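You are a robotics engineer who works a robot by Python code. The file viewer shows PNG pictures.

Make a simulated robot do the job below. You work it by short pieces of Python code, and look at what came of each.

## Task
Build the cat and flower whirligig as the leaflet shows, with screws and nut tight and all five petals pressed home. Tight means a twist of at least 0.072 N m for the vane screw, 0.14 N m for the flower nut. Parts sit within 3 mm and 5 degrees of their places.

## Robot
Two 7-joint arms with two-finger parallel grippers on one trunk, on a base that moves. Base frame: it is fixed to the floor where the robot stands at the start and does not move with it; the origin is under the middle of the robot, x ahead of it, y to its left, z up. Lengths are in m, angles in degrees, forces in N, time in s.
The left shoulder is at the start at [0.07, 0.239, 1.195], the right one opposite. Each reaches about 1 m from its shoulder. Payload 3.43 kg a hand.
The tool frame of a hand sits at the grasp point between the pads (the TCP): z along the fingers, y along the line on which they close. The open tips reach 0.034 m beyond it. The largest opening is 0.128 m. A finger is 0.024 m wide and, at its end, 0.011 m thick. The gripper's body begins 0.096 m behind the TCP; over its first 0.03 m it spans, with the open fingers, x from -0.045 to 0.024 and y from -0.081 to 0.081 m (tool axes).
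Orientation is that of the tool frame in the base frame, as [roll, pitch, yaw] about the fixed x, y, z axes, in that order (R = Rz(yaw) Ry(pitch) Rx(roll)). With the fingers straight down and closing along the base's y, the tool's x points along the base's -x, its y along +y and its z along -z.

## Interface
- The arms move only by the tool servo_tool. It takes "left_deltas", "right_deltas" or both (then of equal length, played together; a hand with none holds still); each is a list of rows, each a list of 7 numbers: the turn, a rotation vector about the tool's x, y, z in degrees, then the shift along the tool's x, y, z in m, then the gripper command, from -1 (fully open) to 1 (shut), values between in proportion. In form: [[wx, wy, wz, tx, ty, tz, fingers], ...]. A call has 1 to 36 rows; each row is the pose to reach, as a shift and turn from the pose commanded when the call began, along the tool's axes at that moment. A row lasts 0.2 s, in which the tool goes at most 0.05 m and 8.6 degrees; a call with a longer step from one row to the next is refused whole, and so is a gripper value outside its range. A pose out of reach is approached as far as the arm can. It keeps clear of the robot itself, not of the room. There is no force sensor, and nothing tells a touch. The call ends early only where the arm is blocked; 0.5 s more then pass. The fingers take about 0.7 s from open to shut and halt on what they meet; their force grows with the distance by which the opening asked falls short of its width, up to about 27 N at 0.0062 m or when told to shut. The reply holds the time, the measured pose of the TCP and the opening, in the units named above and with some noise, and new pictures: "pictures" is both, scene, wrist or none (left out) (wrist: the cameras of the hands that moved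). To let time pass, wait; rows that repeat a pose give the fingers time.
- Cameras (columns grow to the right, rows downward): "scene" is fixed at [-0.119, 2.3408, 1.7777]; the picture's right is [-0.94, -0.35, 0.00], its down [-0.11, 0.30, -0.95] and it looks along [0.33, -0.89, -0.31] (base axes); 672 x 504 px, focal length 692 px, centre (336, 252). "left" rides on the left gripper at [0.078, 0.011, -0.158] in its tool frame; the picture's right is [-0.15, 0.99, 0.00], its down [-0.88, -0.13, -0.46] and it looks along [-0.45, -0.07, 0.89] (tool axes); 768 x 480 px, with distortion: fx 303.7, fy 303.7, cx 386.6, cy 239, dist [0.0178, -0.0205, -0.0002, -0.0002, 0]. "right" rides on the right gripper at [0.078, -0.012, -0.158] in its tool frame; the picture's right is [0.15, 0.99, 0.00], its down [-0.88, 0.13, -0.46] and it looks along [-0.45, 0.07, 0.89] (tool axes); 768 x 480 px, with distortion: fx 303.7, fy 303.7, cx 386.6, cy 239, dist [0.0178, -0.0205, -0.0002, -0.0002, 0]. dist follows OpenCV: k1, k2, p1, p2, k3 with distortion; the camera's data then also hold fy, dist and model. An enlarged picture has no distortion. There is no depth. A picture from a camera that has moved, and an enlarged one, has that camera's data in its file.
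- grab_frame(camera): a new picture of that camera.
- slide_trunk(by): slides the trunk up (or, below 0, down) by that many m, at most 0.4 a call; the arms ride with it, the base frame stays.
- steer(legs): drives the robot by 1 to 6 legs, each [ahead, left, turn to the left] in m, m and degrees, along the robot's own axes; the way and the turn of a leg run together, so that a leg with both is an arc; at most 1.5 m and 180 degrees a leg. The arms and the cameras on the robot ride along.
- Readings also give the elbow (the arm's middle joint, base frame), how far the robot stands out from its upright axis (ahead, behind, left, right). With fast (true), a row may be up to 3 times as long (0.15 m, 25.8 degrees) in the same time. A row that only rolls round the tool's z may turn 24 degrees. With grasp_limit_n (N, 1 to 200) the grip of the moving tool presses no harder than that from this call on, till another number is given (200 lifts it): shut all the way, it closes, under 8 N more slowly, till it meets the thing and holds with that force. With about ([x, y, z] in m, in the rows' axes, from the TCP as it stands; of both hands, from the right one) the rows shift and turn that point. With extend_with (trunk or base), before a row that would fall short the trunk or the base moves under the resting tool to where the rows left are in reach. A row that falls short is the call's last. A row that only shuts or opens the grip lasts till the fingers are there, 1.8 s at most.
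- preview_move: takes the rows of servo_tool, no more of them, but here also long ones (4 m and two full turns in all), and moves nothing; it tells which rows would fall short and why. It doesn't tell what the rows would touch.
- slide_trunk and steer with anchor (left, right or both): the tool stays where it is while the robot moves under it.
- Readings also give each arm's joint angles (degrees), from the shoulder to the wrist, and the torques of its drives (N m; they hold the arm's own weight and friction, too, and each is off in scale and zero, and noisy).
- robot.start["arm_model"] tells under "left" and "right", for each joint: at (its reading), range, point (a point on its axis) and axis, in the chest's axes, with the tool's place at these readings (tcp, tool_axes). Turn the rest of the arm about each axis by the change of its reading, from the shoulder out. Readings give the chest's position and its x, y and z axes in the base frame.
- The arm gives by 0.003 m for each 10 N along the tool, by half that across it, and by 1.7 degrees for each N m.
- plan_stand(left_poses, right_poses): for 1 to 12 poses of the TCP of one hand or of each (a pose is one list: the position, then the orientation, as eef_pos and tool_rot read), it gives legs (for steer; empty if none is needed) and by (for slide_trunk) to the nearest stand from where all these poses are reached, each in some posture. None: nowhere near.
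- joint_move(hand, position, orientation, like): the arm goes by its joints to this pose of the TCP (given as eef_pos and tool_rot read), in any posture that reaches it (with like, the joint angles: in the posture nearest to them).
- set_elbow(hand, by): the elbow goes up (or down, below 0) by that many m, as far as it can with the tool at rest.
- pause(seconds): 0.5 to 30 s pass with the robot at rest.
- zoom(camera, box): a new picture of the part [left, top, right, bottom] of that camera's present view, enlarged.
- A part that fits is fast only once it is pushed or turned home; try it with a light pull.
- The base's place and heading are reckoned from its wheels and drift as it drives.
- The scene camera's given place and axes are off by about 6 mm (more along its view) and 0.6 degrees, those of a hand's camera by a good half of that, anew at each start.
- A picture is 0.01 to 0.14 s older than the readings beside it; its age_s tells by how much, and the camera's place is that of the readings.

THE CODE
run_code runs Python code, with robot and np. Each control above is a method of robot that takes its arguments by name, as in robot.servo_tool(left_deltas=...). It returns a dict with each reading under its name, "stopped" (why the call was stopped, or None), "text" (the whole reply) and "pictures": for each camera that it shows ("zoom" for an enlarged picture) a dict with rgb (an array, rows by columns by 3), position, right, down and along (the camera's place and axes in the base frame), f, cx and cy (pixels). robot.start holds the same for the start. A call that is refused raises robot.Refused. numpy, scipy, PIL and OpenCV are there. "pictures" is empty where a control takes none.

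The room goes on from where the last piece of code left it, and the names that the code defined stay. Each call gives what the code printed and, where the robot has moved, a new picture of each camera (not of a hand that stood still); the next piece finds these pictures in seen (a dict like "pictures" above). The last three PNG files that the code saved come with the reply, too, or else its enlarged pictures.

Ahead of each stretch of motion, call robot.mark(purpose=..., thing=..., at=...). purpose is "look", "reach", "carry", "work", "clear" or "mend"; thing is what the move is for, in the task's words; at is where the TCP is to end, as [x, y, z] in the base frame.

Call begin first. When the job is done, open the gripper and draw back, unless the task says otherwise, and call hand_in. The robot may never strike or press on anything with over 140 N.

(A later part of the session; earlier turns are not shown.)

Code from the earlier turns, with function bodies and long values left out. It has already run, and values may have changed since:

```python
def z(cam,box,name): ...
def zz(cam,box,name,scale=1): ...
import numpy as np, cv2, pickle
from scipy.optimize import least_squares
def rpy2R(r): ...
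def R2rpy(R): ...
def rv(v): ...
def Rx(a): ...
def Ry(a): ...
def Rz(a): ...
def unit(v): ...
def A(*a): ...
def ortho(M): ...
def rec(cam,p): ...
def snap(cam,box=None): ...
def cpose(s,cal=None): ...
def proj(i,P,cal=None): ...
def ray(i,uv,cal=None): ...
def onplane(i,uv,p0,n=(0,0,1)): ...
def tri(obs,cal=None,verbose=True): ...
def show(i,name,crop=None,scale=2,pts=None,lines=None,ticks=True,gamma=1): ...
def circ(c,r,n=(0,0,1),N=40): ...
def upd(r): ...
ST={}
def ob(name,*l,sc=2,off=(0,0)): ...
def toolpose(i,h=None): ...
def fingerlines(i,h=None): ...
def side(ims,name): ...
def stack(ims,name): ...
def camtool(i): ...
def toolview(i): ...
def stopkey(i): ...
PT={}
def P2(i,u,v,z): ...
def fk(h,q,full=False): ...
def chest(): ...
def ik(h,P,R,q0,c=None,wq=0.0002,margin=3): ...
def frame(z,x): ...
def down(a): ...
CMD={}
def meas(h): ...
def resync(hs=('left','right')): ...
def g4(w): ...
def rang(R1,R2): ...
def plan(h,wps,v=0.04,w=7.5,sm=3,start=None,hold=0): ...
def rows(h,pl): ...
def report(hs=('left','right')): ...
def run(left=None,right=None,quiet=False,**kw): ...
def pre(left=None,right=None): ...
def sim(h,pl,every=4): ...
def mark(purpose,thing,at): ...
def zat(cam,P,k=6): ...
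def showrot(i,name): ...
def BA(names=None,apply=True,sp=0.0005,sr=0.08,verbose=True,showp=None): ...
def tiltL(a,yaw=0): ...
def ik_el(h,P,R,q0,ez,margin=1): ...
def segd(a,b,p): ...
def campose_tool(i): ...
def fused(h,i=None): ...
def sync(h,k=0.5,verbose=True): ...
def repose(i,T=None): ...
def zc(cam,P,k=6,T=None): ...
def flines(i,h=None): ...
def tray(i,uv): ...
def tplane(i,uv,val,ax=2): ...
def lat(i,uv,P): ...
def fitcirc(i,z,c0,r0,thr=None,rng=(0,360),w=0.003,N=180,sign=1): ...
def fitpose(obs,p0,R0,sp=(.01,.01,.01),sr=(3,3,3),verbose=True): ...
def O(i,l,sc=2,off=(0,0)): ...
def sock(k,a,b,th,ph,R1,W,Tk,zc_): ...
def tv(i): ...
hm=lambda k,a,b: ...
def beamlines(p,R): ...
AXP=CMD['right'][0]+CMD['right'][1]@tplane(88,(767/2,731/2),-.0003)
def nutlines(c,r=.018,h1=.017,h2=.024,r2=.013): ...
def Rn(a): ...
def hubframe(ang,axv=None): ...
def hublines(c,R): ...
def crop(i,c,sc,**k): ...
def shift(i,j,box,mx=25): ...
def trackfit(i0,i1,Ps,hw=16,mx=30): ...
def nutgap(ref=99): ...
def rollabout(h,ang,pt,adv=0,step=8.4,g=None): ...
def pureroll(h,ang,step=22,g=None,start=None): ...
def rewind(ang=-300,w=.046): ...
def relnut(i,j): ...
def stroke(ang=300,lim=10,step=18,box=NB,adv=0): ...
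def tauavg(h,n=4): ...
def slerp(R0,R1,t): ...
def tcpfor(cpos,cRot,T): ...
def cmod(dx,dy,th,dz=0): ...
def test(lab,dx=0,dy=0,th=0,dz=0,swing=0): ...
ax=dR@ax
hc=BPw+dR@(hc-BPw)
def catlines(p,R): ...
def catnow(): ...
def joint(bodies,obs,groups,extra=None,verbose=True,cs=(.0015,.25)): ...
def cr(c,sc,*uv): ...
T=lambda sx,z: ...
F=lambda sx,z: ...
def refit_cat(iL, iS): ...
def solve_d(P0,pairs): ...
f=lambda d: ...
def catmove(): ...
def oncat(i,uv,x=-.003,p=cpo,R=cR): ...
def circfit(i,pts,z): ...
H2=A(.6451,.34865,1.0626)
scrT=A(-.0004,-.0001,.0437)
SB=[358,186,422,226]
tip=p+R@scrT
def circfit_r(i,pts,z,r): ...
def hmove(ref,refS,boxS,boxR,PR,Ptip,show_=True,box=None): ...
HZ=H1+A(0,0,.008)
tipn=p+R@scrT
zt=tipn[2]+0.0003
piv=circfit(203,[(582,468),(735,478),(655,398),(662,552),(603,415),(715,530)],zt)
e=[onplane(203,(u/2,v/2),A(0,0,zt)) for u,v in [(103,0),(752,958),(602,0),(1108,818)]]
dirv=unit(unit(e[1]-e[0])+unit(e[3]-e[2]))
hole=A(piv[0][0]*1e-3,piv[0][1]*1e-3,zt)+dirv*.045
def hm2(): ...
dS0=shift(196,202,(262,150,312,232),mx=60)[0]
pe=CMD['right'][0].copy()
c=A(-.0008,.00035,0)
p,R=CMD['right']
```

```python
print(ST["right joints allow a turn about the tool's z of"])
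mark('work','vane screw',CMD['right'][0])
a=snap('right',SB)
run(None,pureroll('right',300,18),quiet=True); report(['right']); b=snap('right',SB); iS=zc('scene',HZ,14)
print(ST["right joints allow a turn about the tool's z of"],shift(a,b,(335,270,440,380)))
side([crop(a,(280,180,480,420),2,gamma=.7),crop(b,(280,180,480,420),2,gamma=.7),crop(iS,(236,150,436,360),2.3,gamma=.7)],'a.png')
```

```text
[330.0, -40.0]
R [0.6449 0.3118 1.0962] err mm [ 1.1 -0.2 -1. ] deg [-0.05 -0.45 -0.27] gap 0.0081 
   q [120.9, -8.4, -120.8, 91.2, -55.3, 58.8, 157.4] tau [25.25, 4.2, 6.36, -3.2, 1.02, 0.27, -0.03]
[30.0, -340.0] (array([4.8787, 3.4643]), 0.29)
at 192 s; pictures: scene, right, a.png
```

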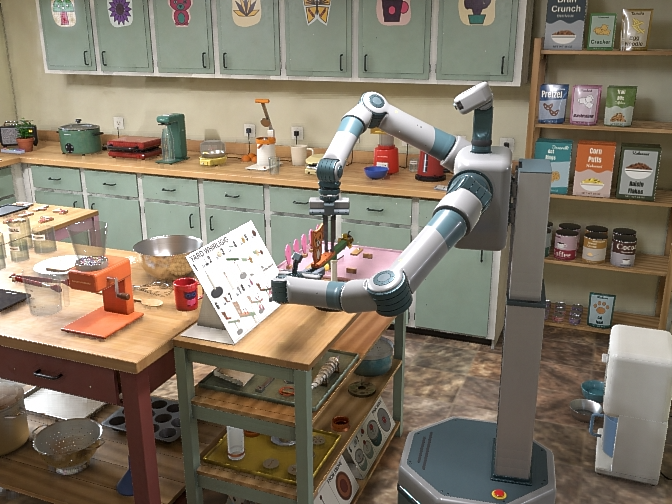

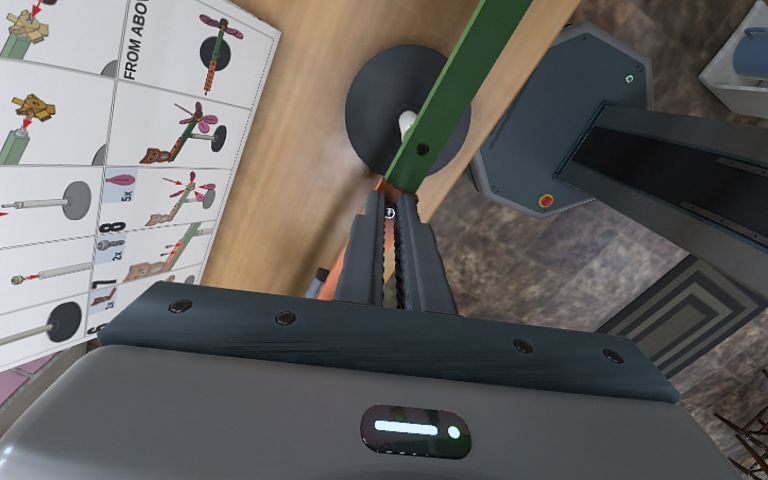

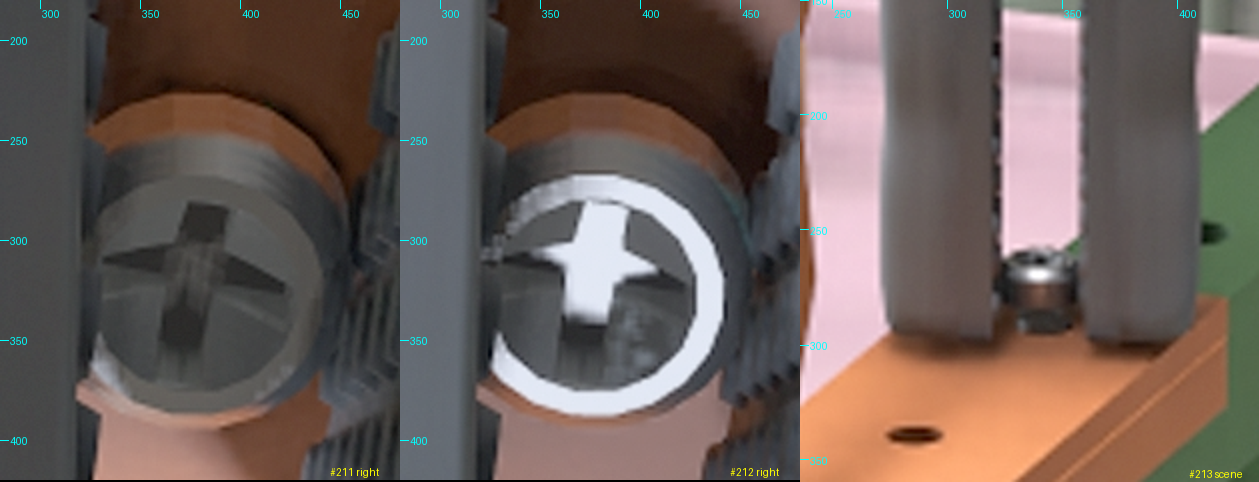

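```python
def sstroke(back=330,fwd=330,dp=A(0,0,0),w=.0145,lim=16,step=20):
    p,R=CMD['right']; go=g4(w)
    run(None,[(p,R,go)]+pureroll('right',-back,23.6,g=go),quiet=True)
    o=snap('right',SB); p,R=CMD['right']
    off=tplane(o,(376,320),0.0283)
    run(None,[(p+dp,R,1.0)]*2,grasp_limit_n=lim,quiet=True); g0=ST['right_finger_gap']; a=snap('right',SB)
    run(None,pureroll('right',fwd,step),quiet=True); report(['right']); b=snap('right',SB); iS=zc('scene',HZ,14)
    print('gap',g0,ST['right_finger_gap'],ST["right joints allow a turn about the tool's z of"],o,a,b,iS)
    side([crop(i,(270,190,490,420),1.6,gamma=.7) for i in (o,a,b)]+[crop(iS,(256,190,426,350),2.3,gamma=.7)],'a.png')
sstroke(320,320)
```

```text
R [0.6451 0.3124 1.097 ] err mm [ 1.3  0.4 -0.2] deg [-0.3  -0.65 -0.17] gap 0.0083 
   q [120.4, -8.2, -119.9, 91.0, -56.2, 59.9, 157.9] tau [25.68, 4.31, 6.82, -3.99, 0.67, 0.22, 0.14]
gap 0.0083 0.0083 [30.0, -340.0] 214 215 216 217
at 201 s; pictures: scene, a.png
```

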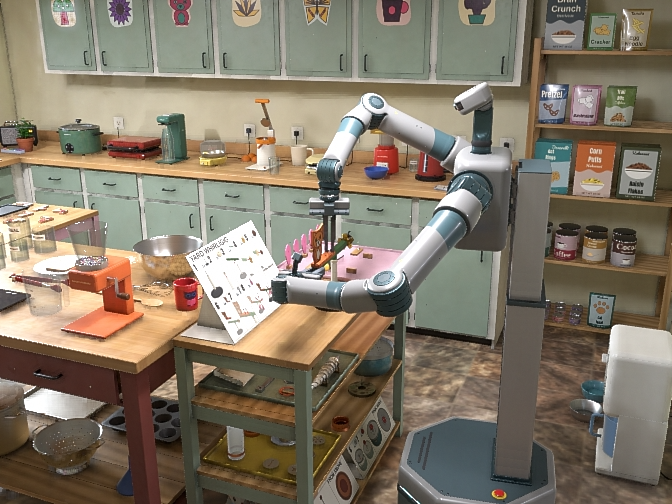

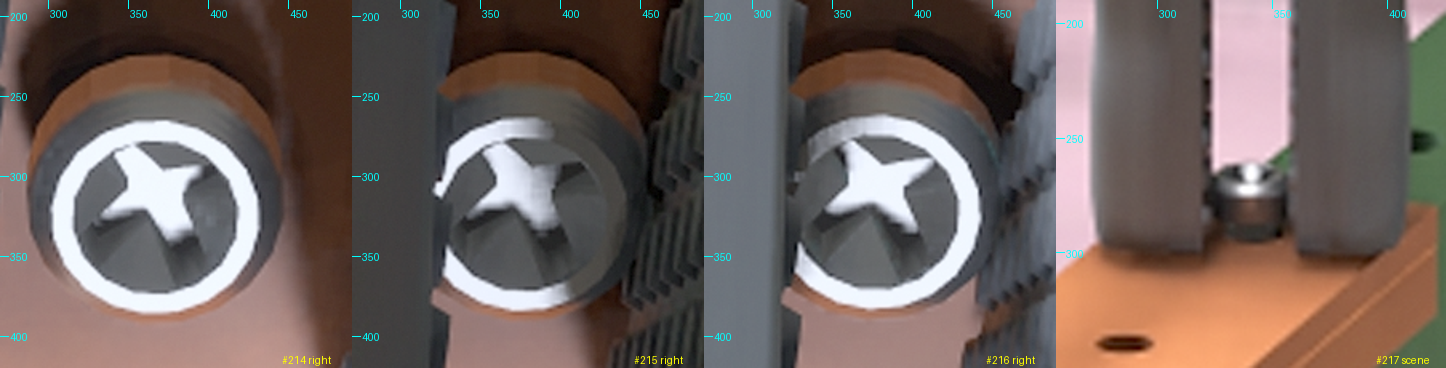

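```python
sstroke(320,320)
```

```text
R [0.6431 0.3117 1.0976] err mm [-0.7 -0.3  0.4] deg [-0.24 -0.52 -0.27] gap 0.008 
   q [119.8, -7.8, -119.2, 91.1, -57.2, 60.5, 158.6] tau [26.44, 4.91, 7.45, -4.04, 0.84, 0.22, 0.05]
gap 0.008 0.008 [30.0, -340.0] 218 219 220 221
at 209 s; pictures: scene, a.png
```

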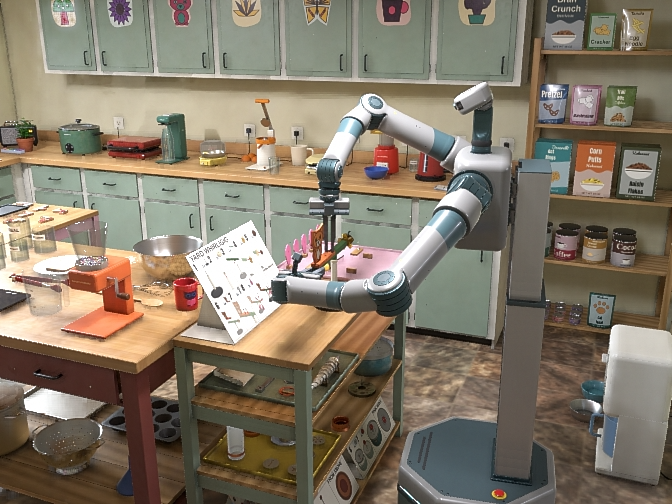

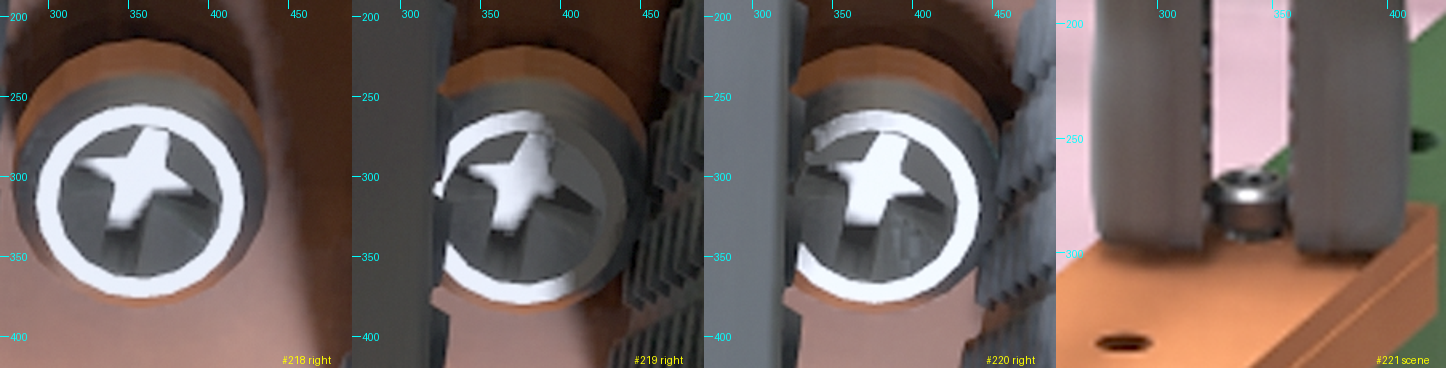

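```python
sstroke(320,320,dp=A(.0005,-.0001,-.0003))
```

```text
R [0.6446 0.3113 1.0979] err mm [ 0.3 -0.6  1. ] deg [-0.34 -0.55 -0.47] gap 0.0079 
   q [119.0, -7.4, -118.3, 91.0, -58.4, 61.4, 159.4] tau [25.53, 3.65, 6.04, -3.74, 0.49, 0.28, 0.09]
gap 0.0079 0.0079 [30.0, -340.0] 222 223 224 225
at 217 s; pictures: scene, a.png
```

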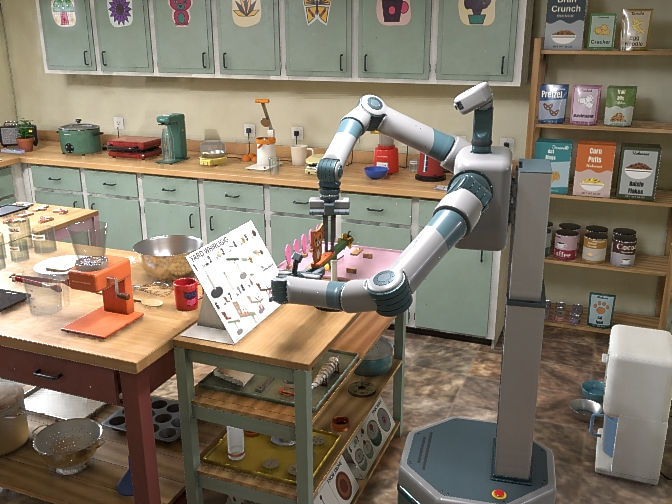

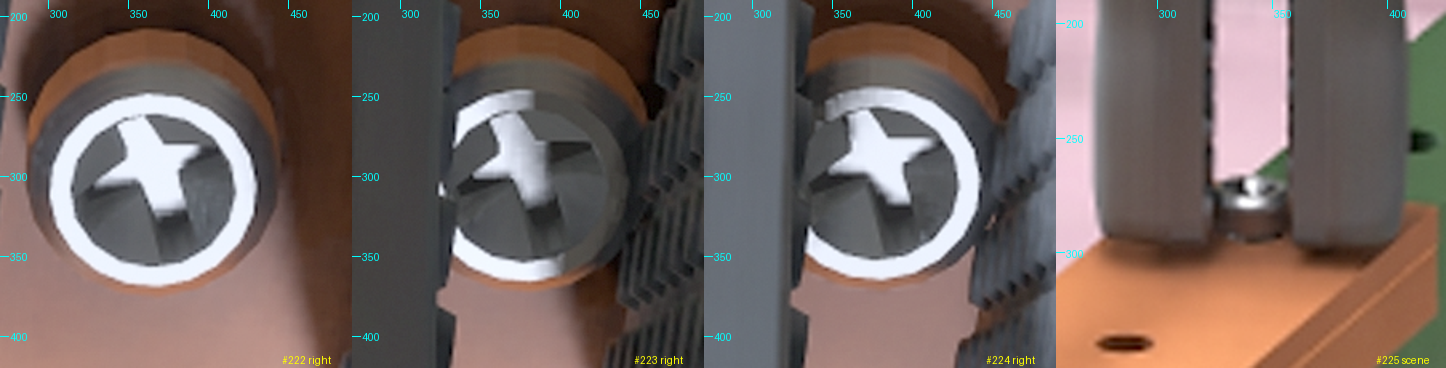

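```python
sstroke(320,320,dp=A(0,-.0002,-.0009))
```

```text
R [0.6456 0.3122 1.0963] err mm [1.3 0.5 0.3] deg [ 0.2  -0.25 -0.07] gap 0.0083 
   q [118.0, -6.7, -117.2, 91.1, -59.4, 62.2, 159.5] tau [25.43, 4.34, 6.47, -3.98, 0.68, 0.62, 0.01]
gap 0.0082 0.0083 [30.0, -340.0] 226 227 228 229
at 226 s; pictures: scene, a.png
```

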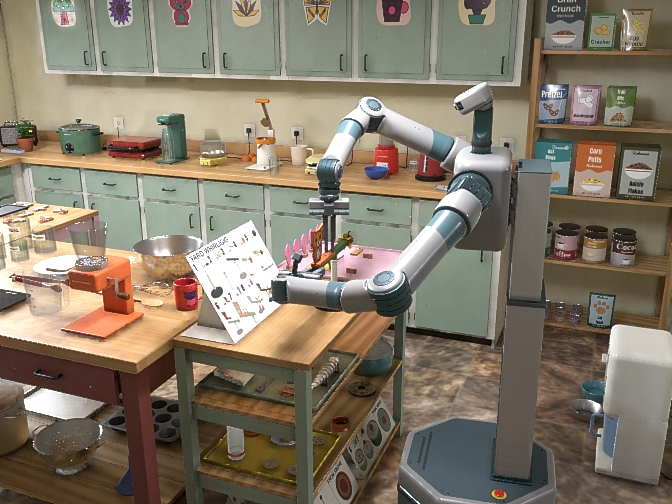

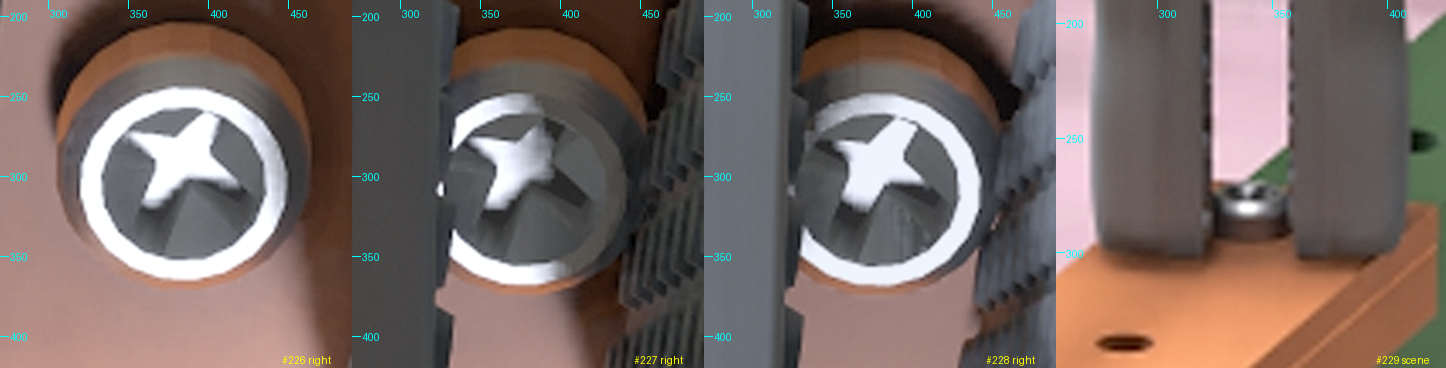

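```python
sstroke(320,80,dp=A(0,0,-.0002),lim=200,step=16)
```

```text
R [0.644  0.3117 1.095 ] err mm [-0.3  0.  -0.8] deg [-0.16 -0.14 -0.27] gap 0.0078 
   q [99.5, -1.7, -95.1, 90.9, -81.0, 84.6, -72.0] tau [26.47, 0.89, 7.45, -1.41, 0.36, 0.62, 0.11]
gap 0.0078 0.0078 [270.0, -100.0] 230 231 232 233
at 232 s; pictures: scene, right, a.png
```

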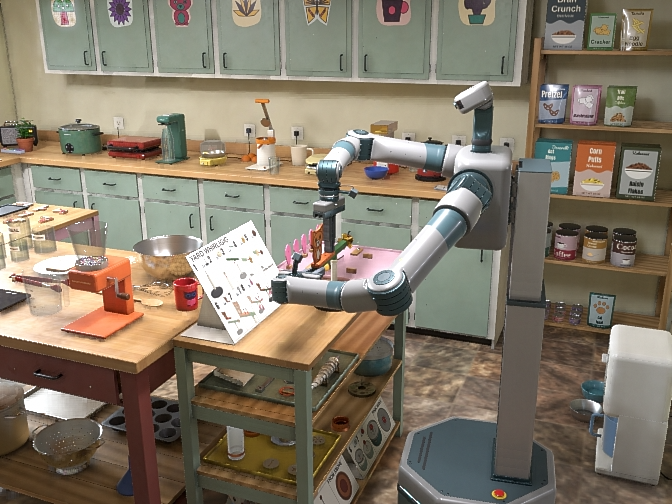

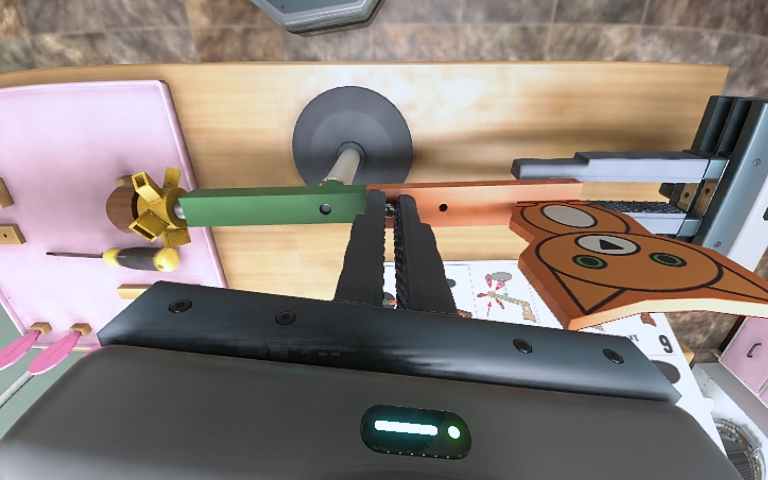

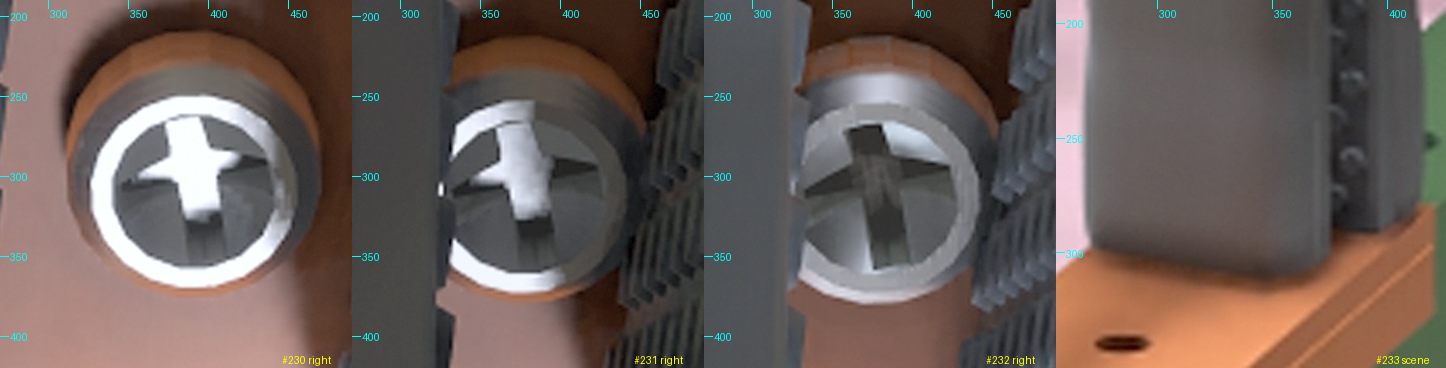

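```python
sync('right',.3)
v_hub=zc('right',hc+ax*.005,6); v_h2=zc('right',H2,8); v_sd2=zc('right',A(.78,-.10,.88),5)
def sturn(ang=60,step=15):
    a=snap('right',SB); run(None,pureroll('right',ang,step),quiet=True); report(['right']); b=snap('right',SB); print(a,b,ST["right joints allow a turn about the tool's z of"])
    side([crop(i,(270,190,490,420),2.4,gamma=.7) for i in (a,b)],'a.png')
sturn(60); show(v_hub,'b.png',scale=1.5); print(v_hub,v_h2,v_sd2)
```

```text
sync right [-0.33  0.23 -0.2 ] [-0.23 -0.1  -0.19]
R [0.6443 0.3121 1.0949] err mm [ 0.1  0.4 -0.8] deg [-0.27 -0.21 -0.11] gap 0.0078 
   q [102.5, -2.1, -98.6, 90.8, -77.9, 80.9, -12.8] tau [27.37, 1.66, 7.86, -1.43, 0.61, 0.66, 0.03]
237 238 [210.0, -160.0]
234 235 236
at 233 s; pictures: scene, right, a.png, b.png
```

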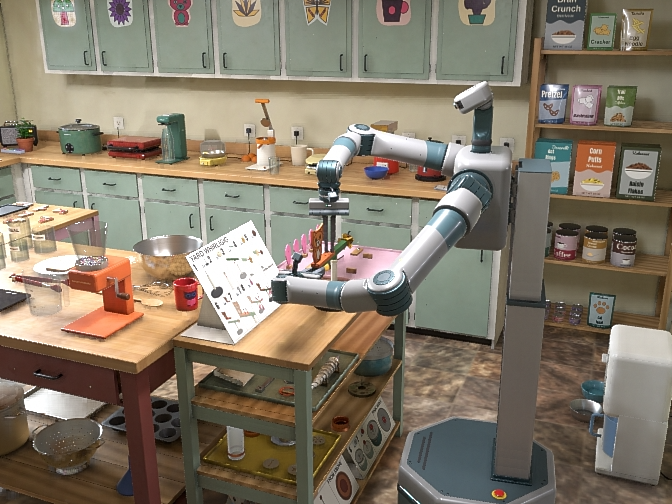

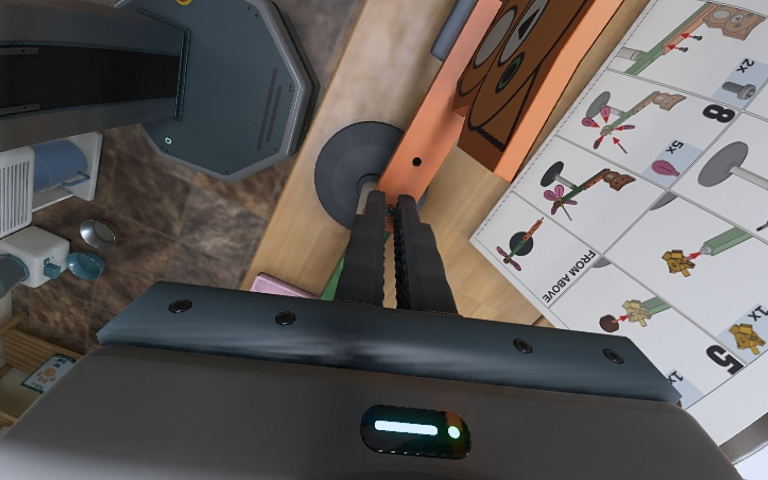

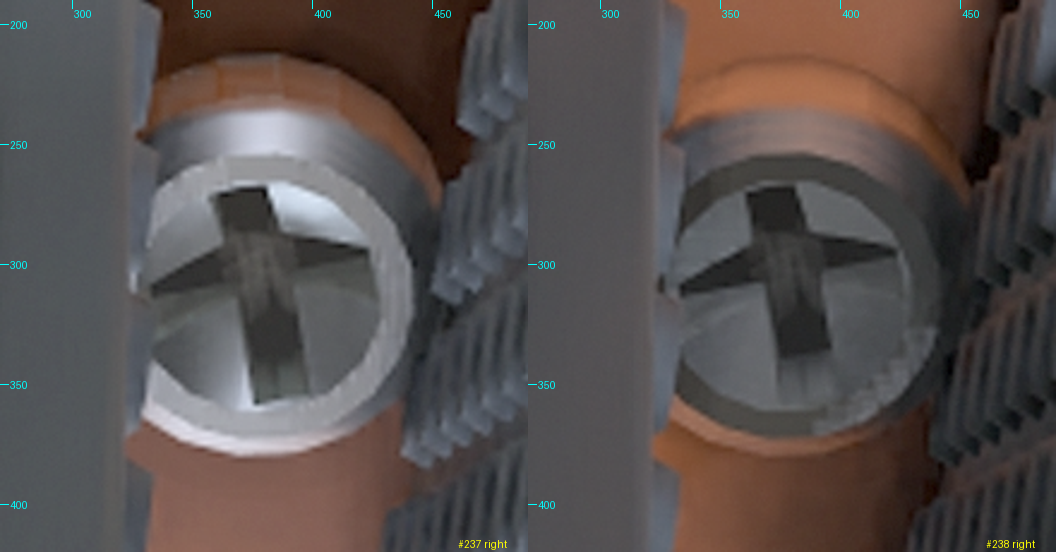

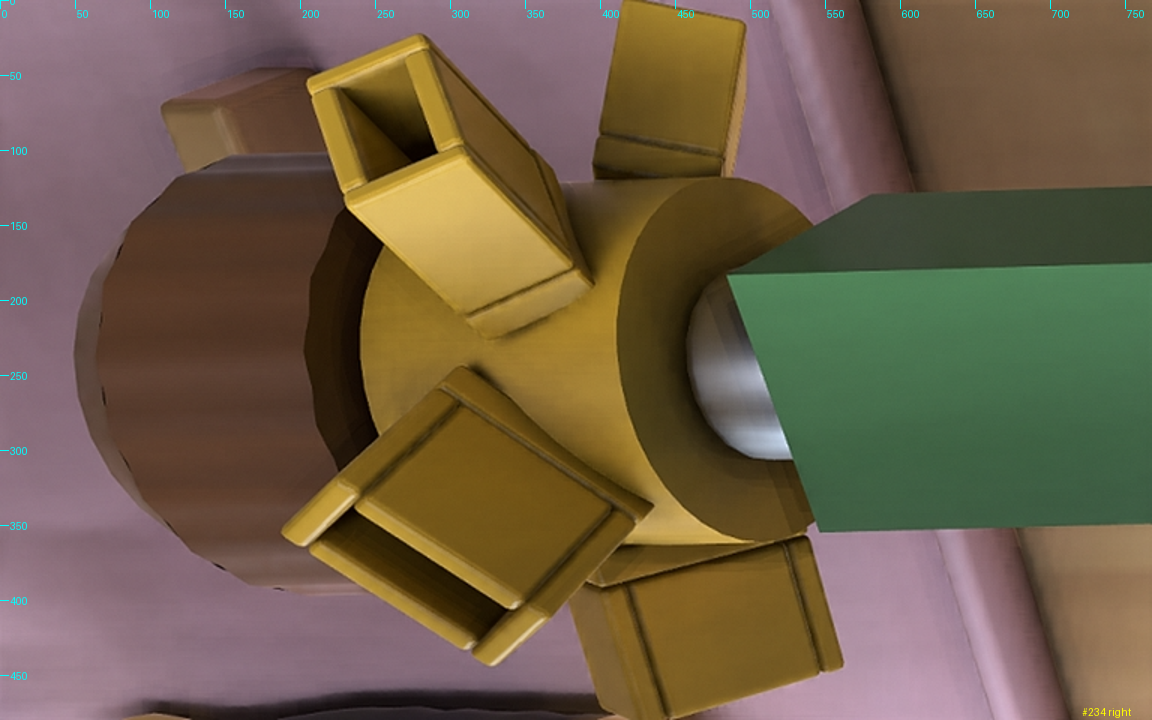

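```python
def axfit(i,pts,r,y0):
    # point on a circle of radius r about the beam axis: solve y
    out=[]
    for uv in pts:
        o,d=ray(i,uv); c=AXP; f=lambda t:np.linalg.norm(np.cross(o+d*t-c,ax))-r
        ts=np.linspace(.15,.4,5000); v=np.array([f(t) for t in ts]); k=np.argmax(v<0); P=o+d*ts[k]; out.append((P-c)@ax*1e3)
    return np.round(out,2)
print(hc,ax)
# axis position from this picture: hub's rear circle
pts=[(617,340),(625,280),(660,205),(720,178),(640,460),(700,528),(760,541),(790,200)]
def f(x):
    c=hc+A(x[0],x[1],x[2])*1e-3+ax*.020; P=np.array([onplane(234,(u/1.5,v/1.5),c,ax) for u,v in pts]); return np.r_[(np.linalg.norm(P-c,axis=1)-.015)*1e3,x*.1]
s=least_squares(f,np.zeros(3)); print(s.x,np.round(s.fun,2)); AXP=hc+s.x*1e-3
print('hub rear',axfit(234,[(617/1.5,340/1.5),(625/1.5,280/1.5)],.015,0),'hub front',axfit(234,[(360/1.5,345/1.5),(368/1.5,280/1.5),(370/1.5,395/1.5)],.015,0))
print('nut base',axfit(234,[(304/1.5,350/1.5),(310/1.5,285/1.5),(315/1.5,418/1.5)],.018,0),'nut shoulder',axfit(234,[(97/1.5,340/1.5),(104/1.5,400/1.5)],.018,0))
print('beam front',(onplane(234,(727/1.5,275/1.5),AXP+A(0,0,.010))-AXP)*1e3,(onplane(234,(820/1.5,532/1.5),AXP+A(0,0,.010))-AXP)*1e3)
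show(234,'a.png',crop=(150,120,330,340),scale=5,gamma=.5)
```

```text
[0.6449 0.1386 1.0477] [-0.0025  1.     -0.003 ]
[0.0717 0.6581 1.1221] [-0.17 -0.3   0.06 -0.03  0.49  0.23 -0.34  0.24  0.01  0.07  0.11]
hub rear [20.11 20.25] hub front [0.19 0.08 0.55]
nut base [-1.59 -1.53 -1.57] nut shoulder [-17.43 -17.31]
beam front [-11.037   28.0578  10.    ] [10.8064 28.1372 10.    ]
at 233 s; pictures: a.png
```

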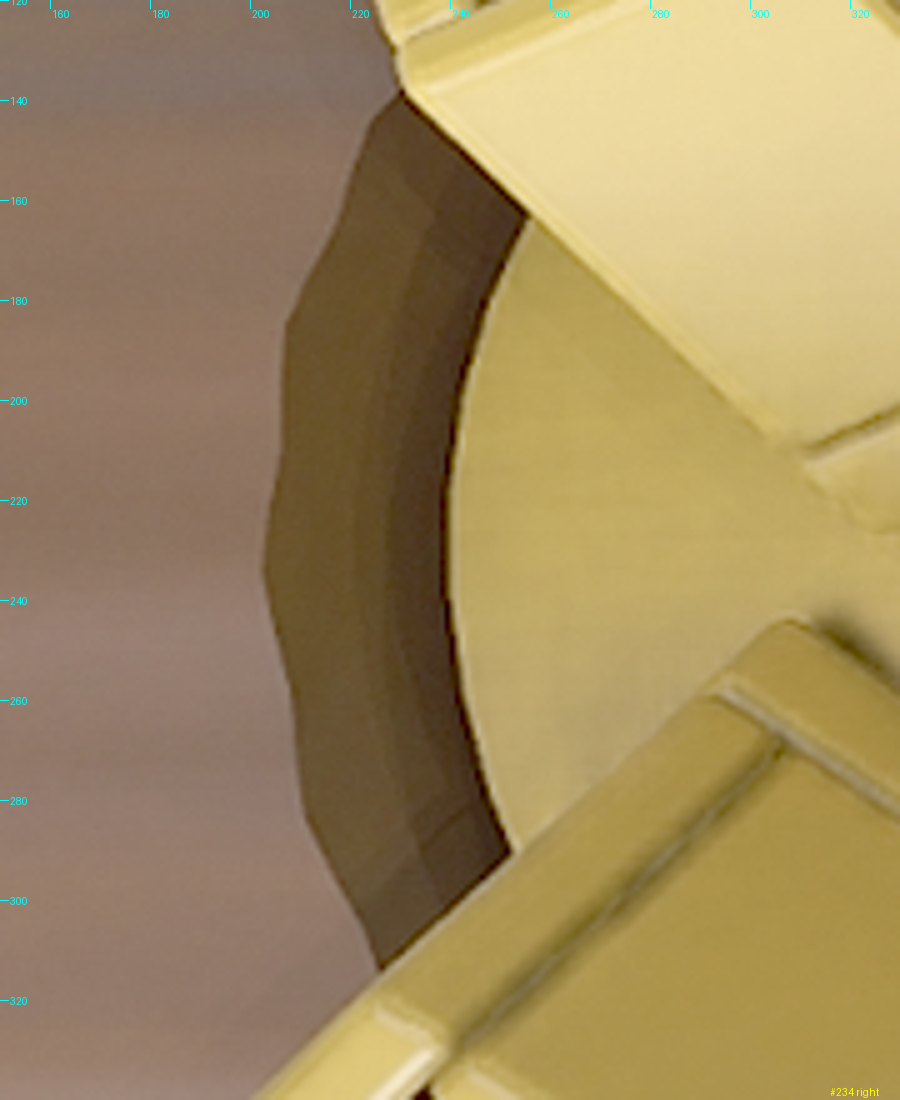

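```python
sturn(70,14)
```

```text
R [0.6447 0.3117 1.0954] err mm [ 0.5 -0.  -0.3] deg [-0.15 -0.12  0.19] gap 0.0079 
   q [107.0, -2.9, -103.9, 90.8, -73.2, 75.5, 55.5] tau [27.1, 1.96, 7.45, -2.27, 0.78, 0.62, 0.15]
239 240 [140.0, -230.0]
at 235 s; pictures: scene, right, a.png
```

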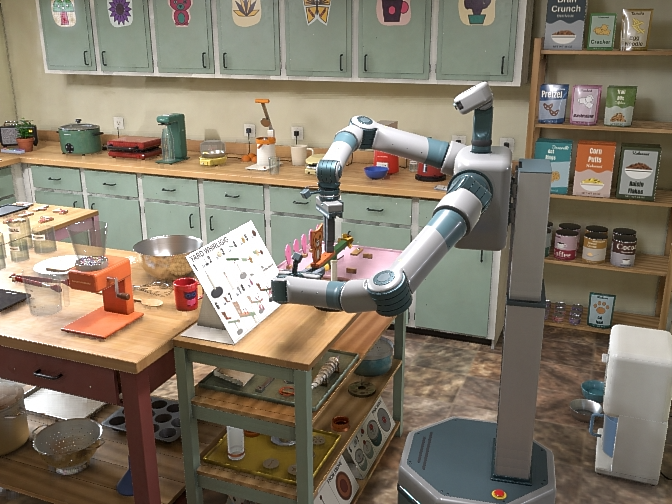

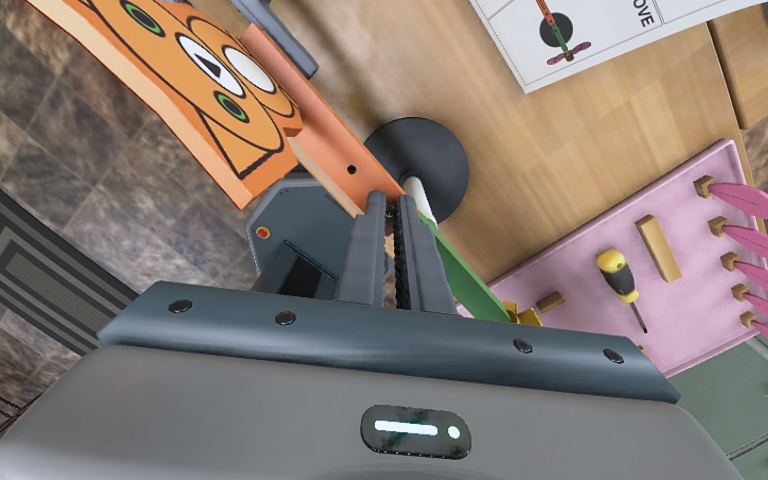

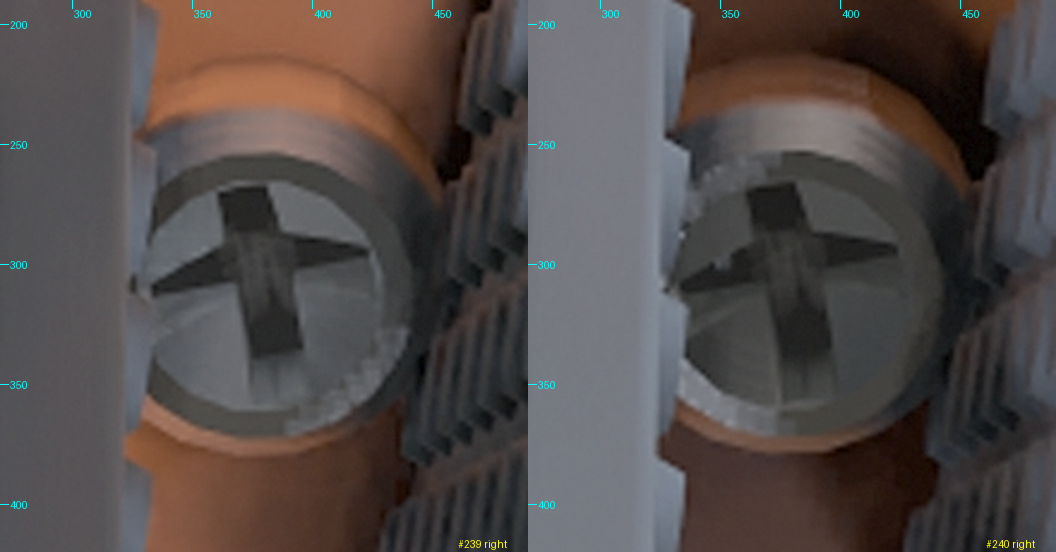

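```python
sturn(60,12); t,ro=tauavg('right',3); print(t[:,6],ro[0])
```

```text
R [0.6434 0.3119 1.0962] err mm [-0.8  0.2  0.5] deg [-0.22 -0.07 -0.01] gap 0.008 
   q [111.8, -4.5, -109.9, 90.8, -67.4, 69.6, 113.5] tau [28.38, 5.49, 6.88, -3.46, -0.2, 0.84, 0.22]
241 242 [80.0, -290.0]
[-0.02  0.15  0.05] [-0.0837  0.1404  0.0118]
at 238 s; pictures: scene, right, a.png
```

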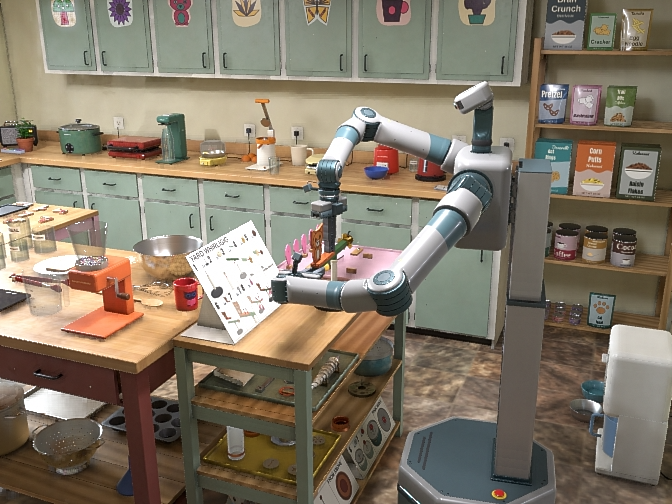

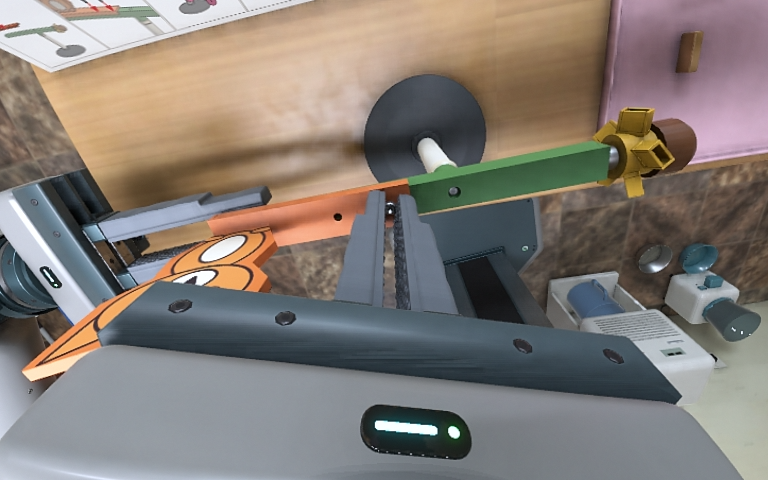

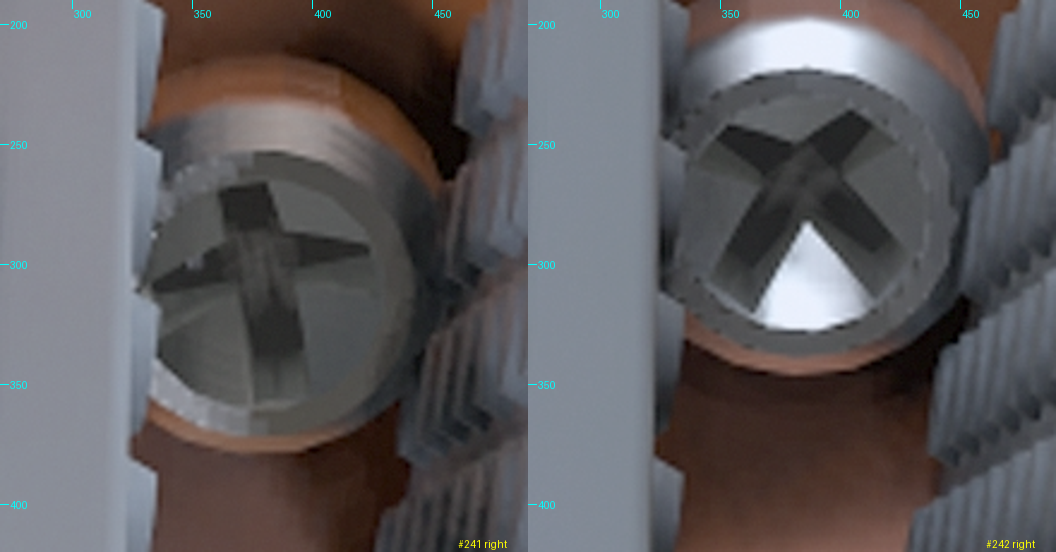

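```python
v_hub2=zc('right',hc+ax*.005,5)
p,R=CMD['right']; go=g4(.018)
mark('clear','vane screw',A(0.655,0.262,1.135))
pl=[(p,R,go)]+plan('right',[dict(p=p+A(0,0,.012),R=R@Rz(-12),g=go,v=.008),dict(p=A(0.657,0.262,1.135),R=down(90),g=go)],w=8.3)
run(None,pl,quiet=True); report(['right','left']); sync('right',.5)
iR=zc('right',A(0.6445,0.33,1.063),6); show(iR,'a.png',gamma=.6); print(iR,v_hub2)
iS=zc('scene',A(0.645,0.37,1.08),10); show(iS,'b.png'); print(iS,[shift(182,iS,b) for b in [(215,355,315,410),(430,210,475,232),(410,320,495,370),(500,110,590,200)]])
```

```text
R [0.6567 0.2608 1.1357] err mm [-0.3 -1.2  0.7] deg [-0.  -0.1  0. ] gap 0.0179 
   q [106.5, 4.9, -97.5, 95.8, -74.4, 82.5, 4.9] tau [26.93, 1.57, 7.91, -2.12, 0.09, 0.31, 0.17]
L [0.6448 0.4408 1.0343] err mm [ 0.5 -0.5 -0.2] deg [0.08 0.26 0.05] gap 0.0212 
   q [39.3, 60.2, -50.8, 88.9, 151.9, -73.5, 84.7] tau [14.22, 10.46, 6.87, 3.87, 1.1, -0.04, 0.35]
sync right [ 0.13 -0.73  0.45] [ 0.04 -0.07  0.03]
244 243
245 [(array([-2.8952, -0.5556]), 0.99), (array([ 0.7494, -0.1509]), 0.99), (array([ 0.3148, -0.1403]), 0.99), (array([ 1.4381, -0.0675]), 0.95)]
at 242 s; pictures: scene, right, a.png, b.png
```

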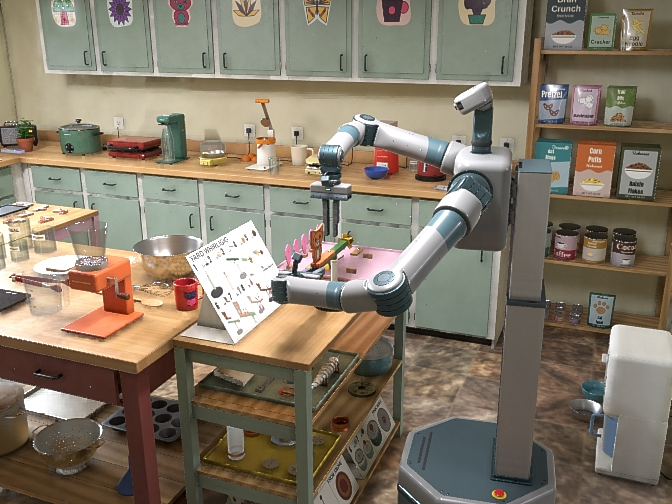

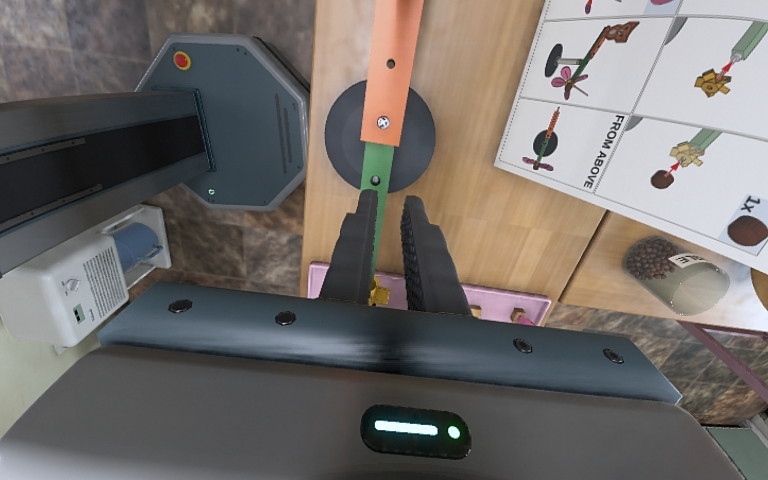

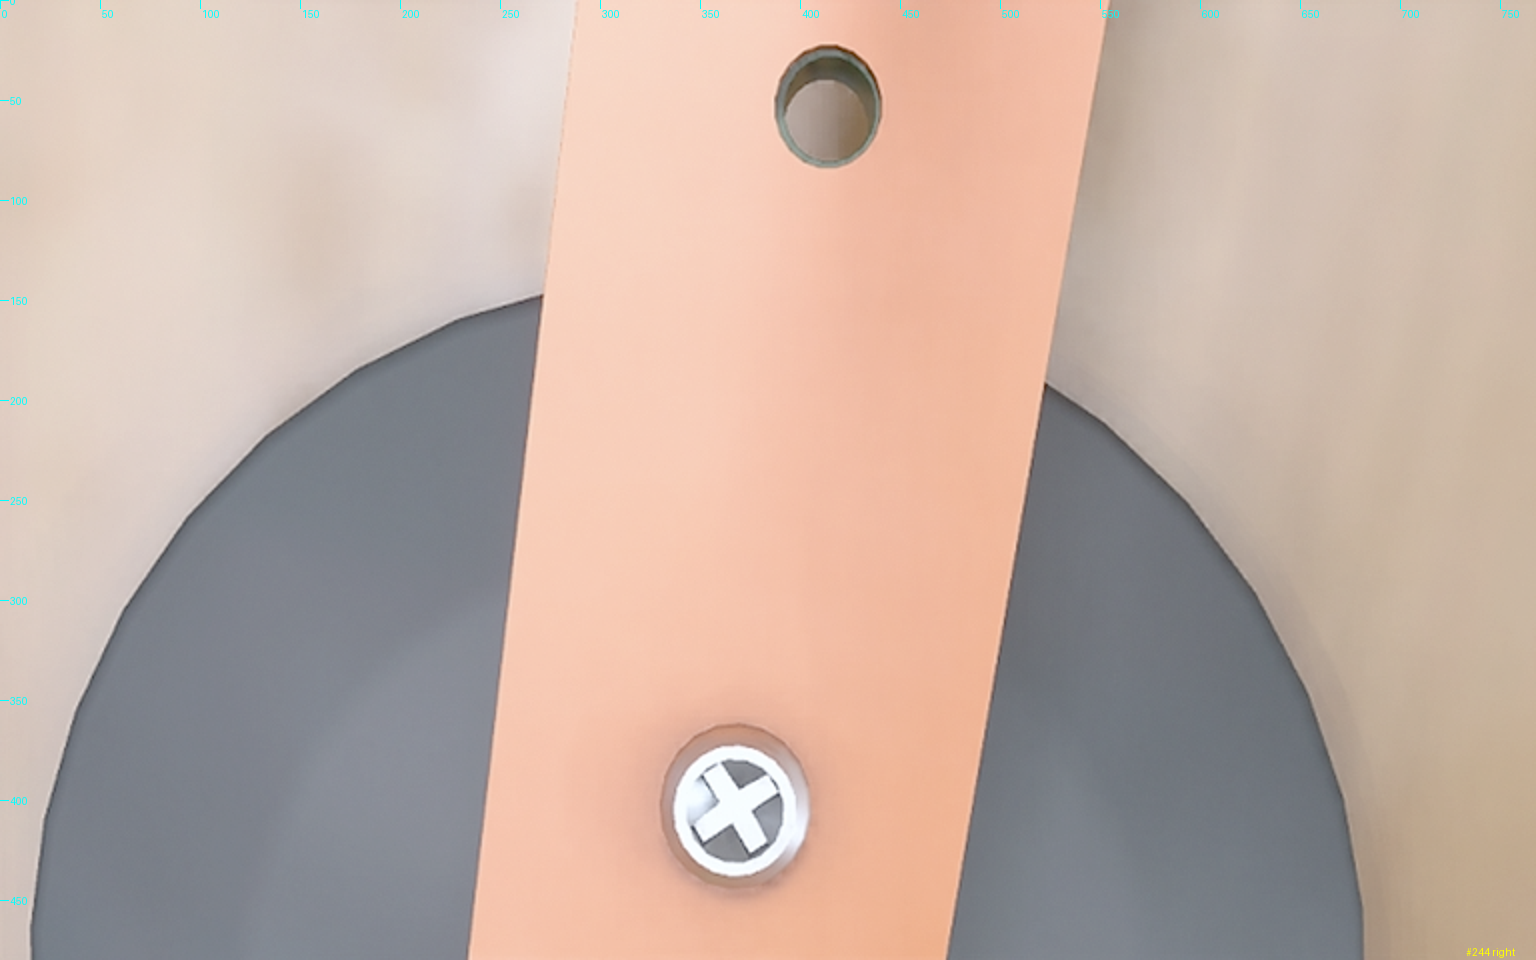

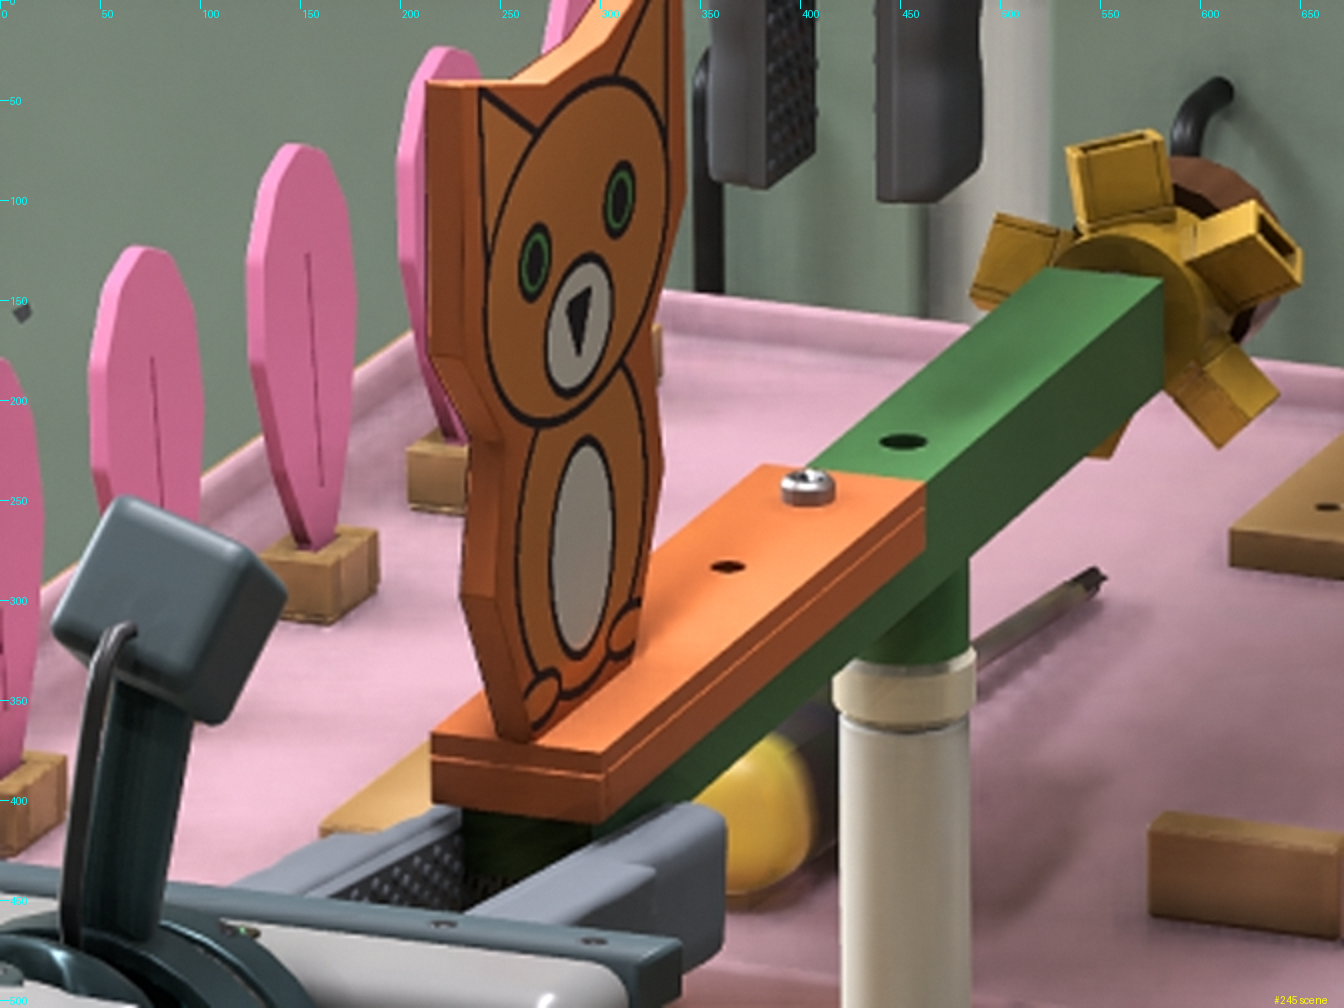

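```python
print('h2',circfit(244,[(775,106),(829,44),(882,104),(828,168),(790,62),(866,150)],1.0627), 's1',onplane(244,(735/2,811/2),A(0,0,1.0667)))
ps=PT['s1']+A(.0008,.0004,0); hov=A(ps[0],ps[1],ps[2]+.034+.012)
mark('reach','vane screw',A(ps[0],ps[1],.910))
wps=[dict(p=A(0.70,0.07,1.135),R=down(90)),dict(p=hov+A(-.003,.03,.04),R=down(90)),dict(p=hov,R=down(90),g=g4(.018),v=.02)]
run(None,plan('right',wps),quiet=True); report(['right']); sync('right',.5)
iR=zc('right',ps,6); iS=zc('scene',ps+A(0,0,.01),14)
side([crop(iR,(260,130,500,350),2.6,pts=[ps],lines=flines(iR)),crop(iS,(260,140,480,360),2.6,lines=flines(iR),pts=[ps],gamma=.8)],'a.png'); print(iR,iS,CMD['right'][0])
```

```text
h2 (array([644.78, 349.01,   2.99]), array([-0.02, -0.01, -0.01,  0.01,  0.02,  0.  ])) s1 [0.6449 0.3123 1.0667]
R [ 0.7462 -0.2905  0.9288] err mm [2.9 0.2 0.9] deg [-0.  -0.1 -0.1] gap 0.0179 
   q [91.2, 65.8, -111.3, 99.7, -93.2, 69.8, -49.4] tau [19.45, -1.2, 8.23, -0.21, 0.13, 0.36, 0.06]
sync right [3.13 0.46 1.08] [ 0.05 -0.05 -0.06]
246 247 [ 0.7449 -0.2904  0.9284]
at 247 s; pictures: scene, right, a.png
```

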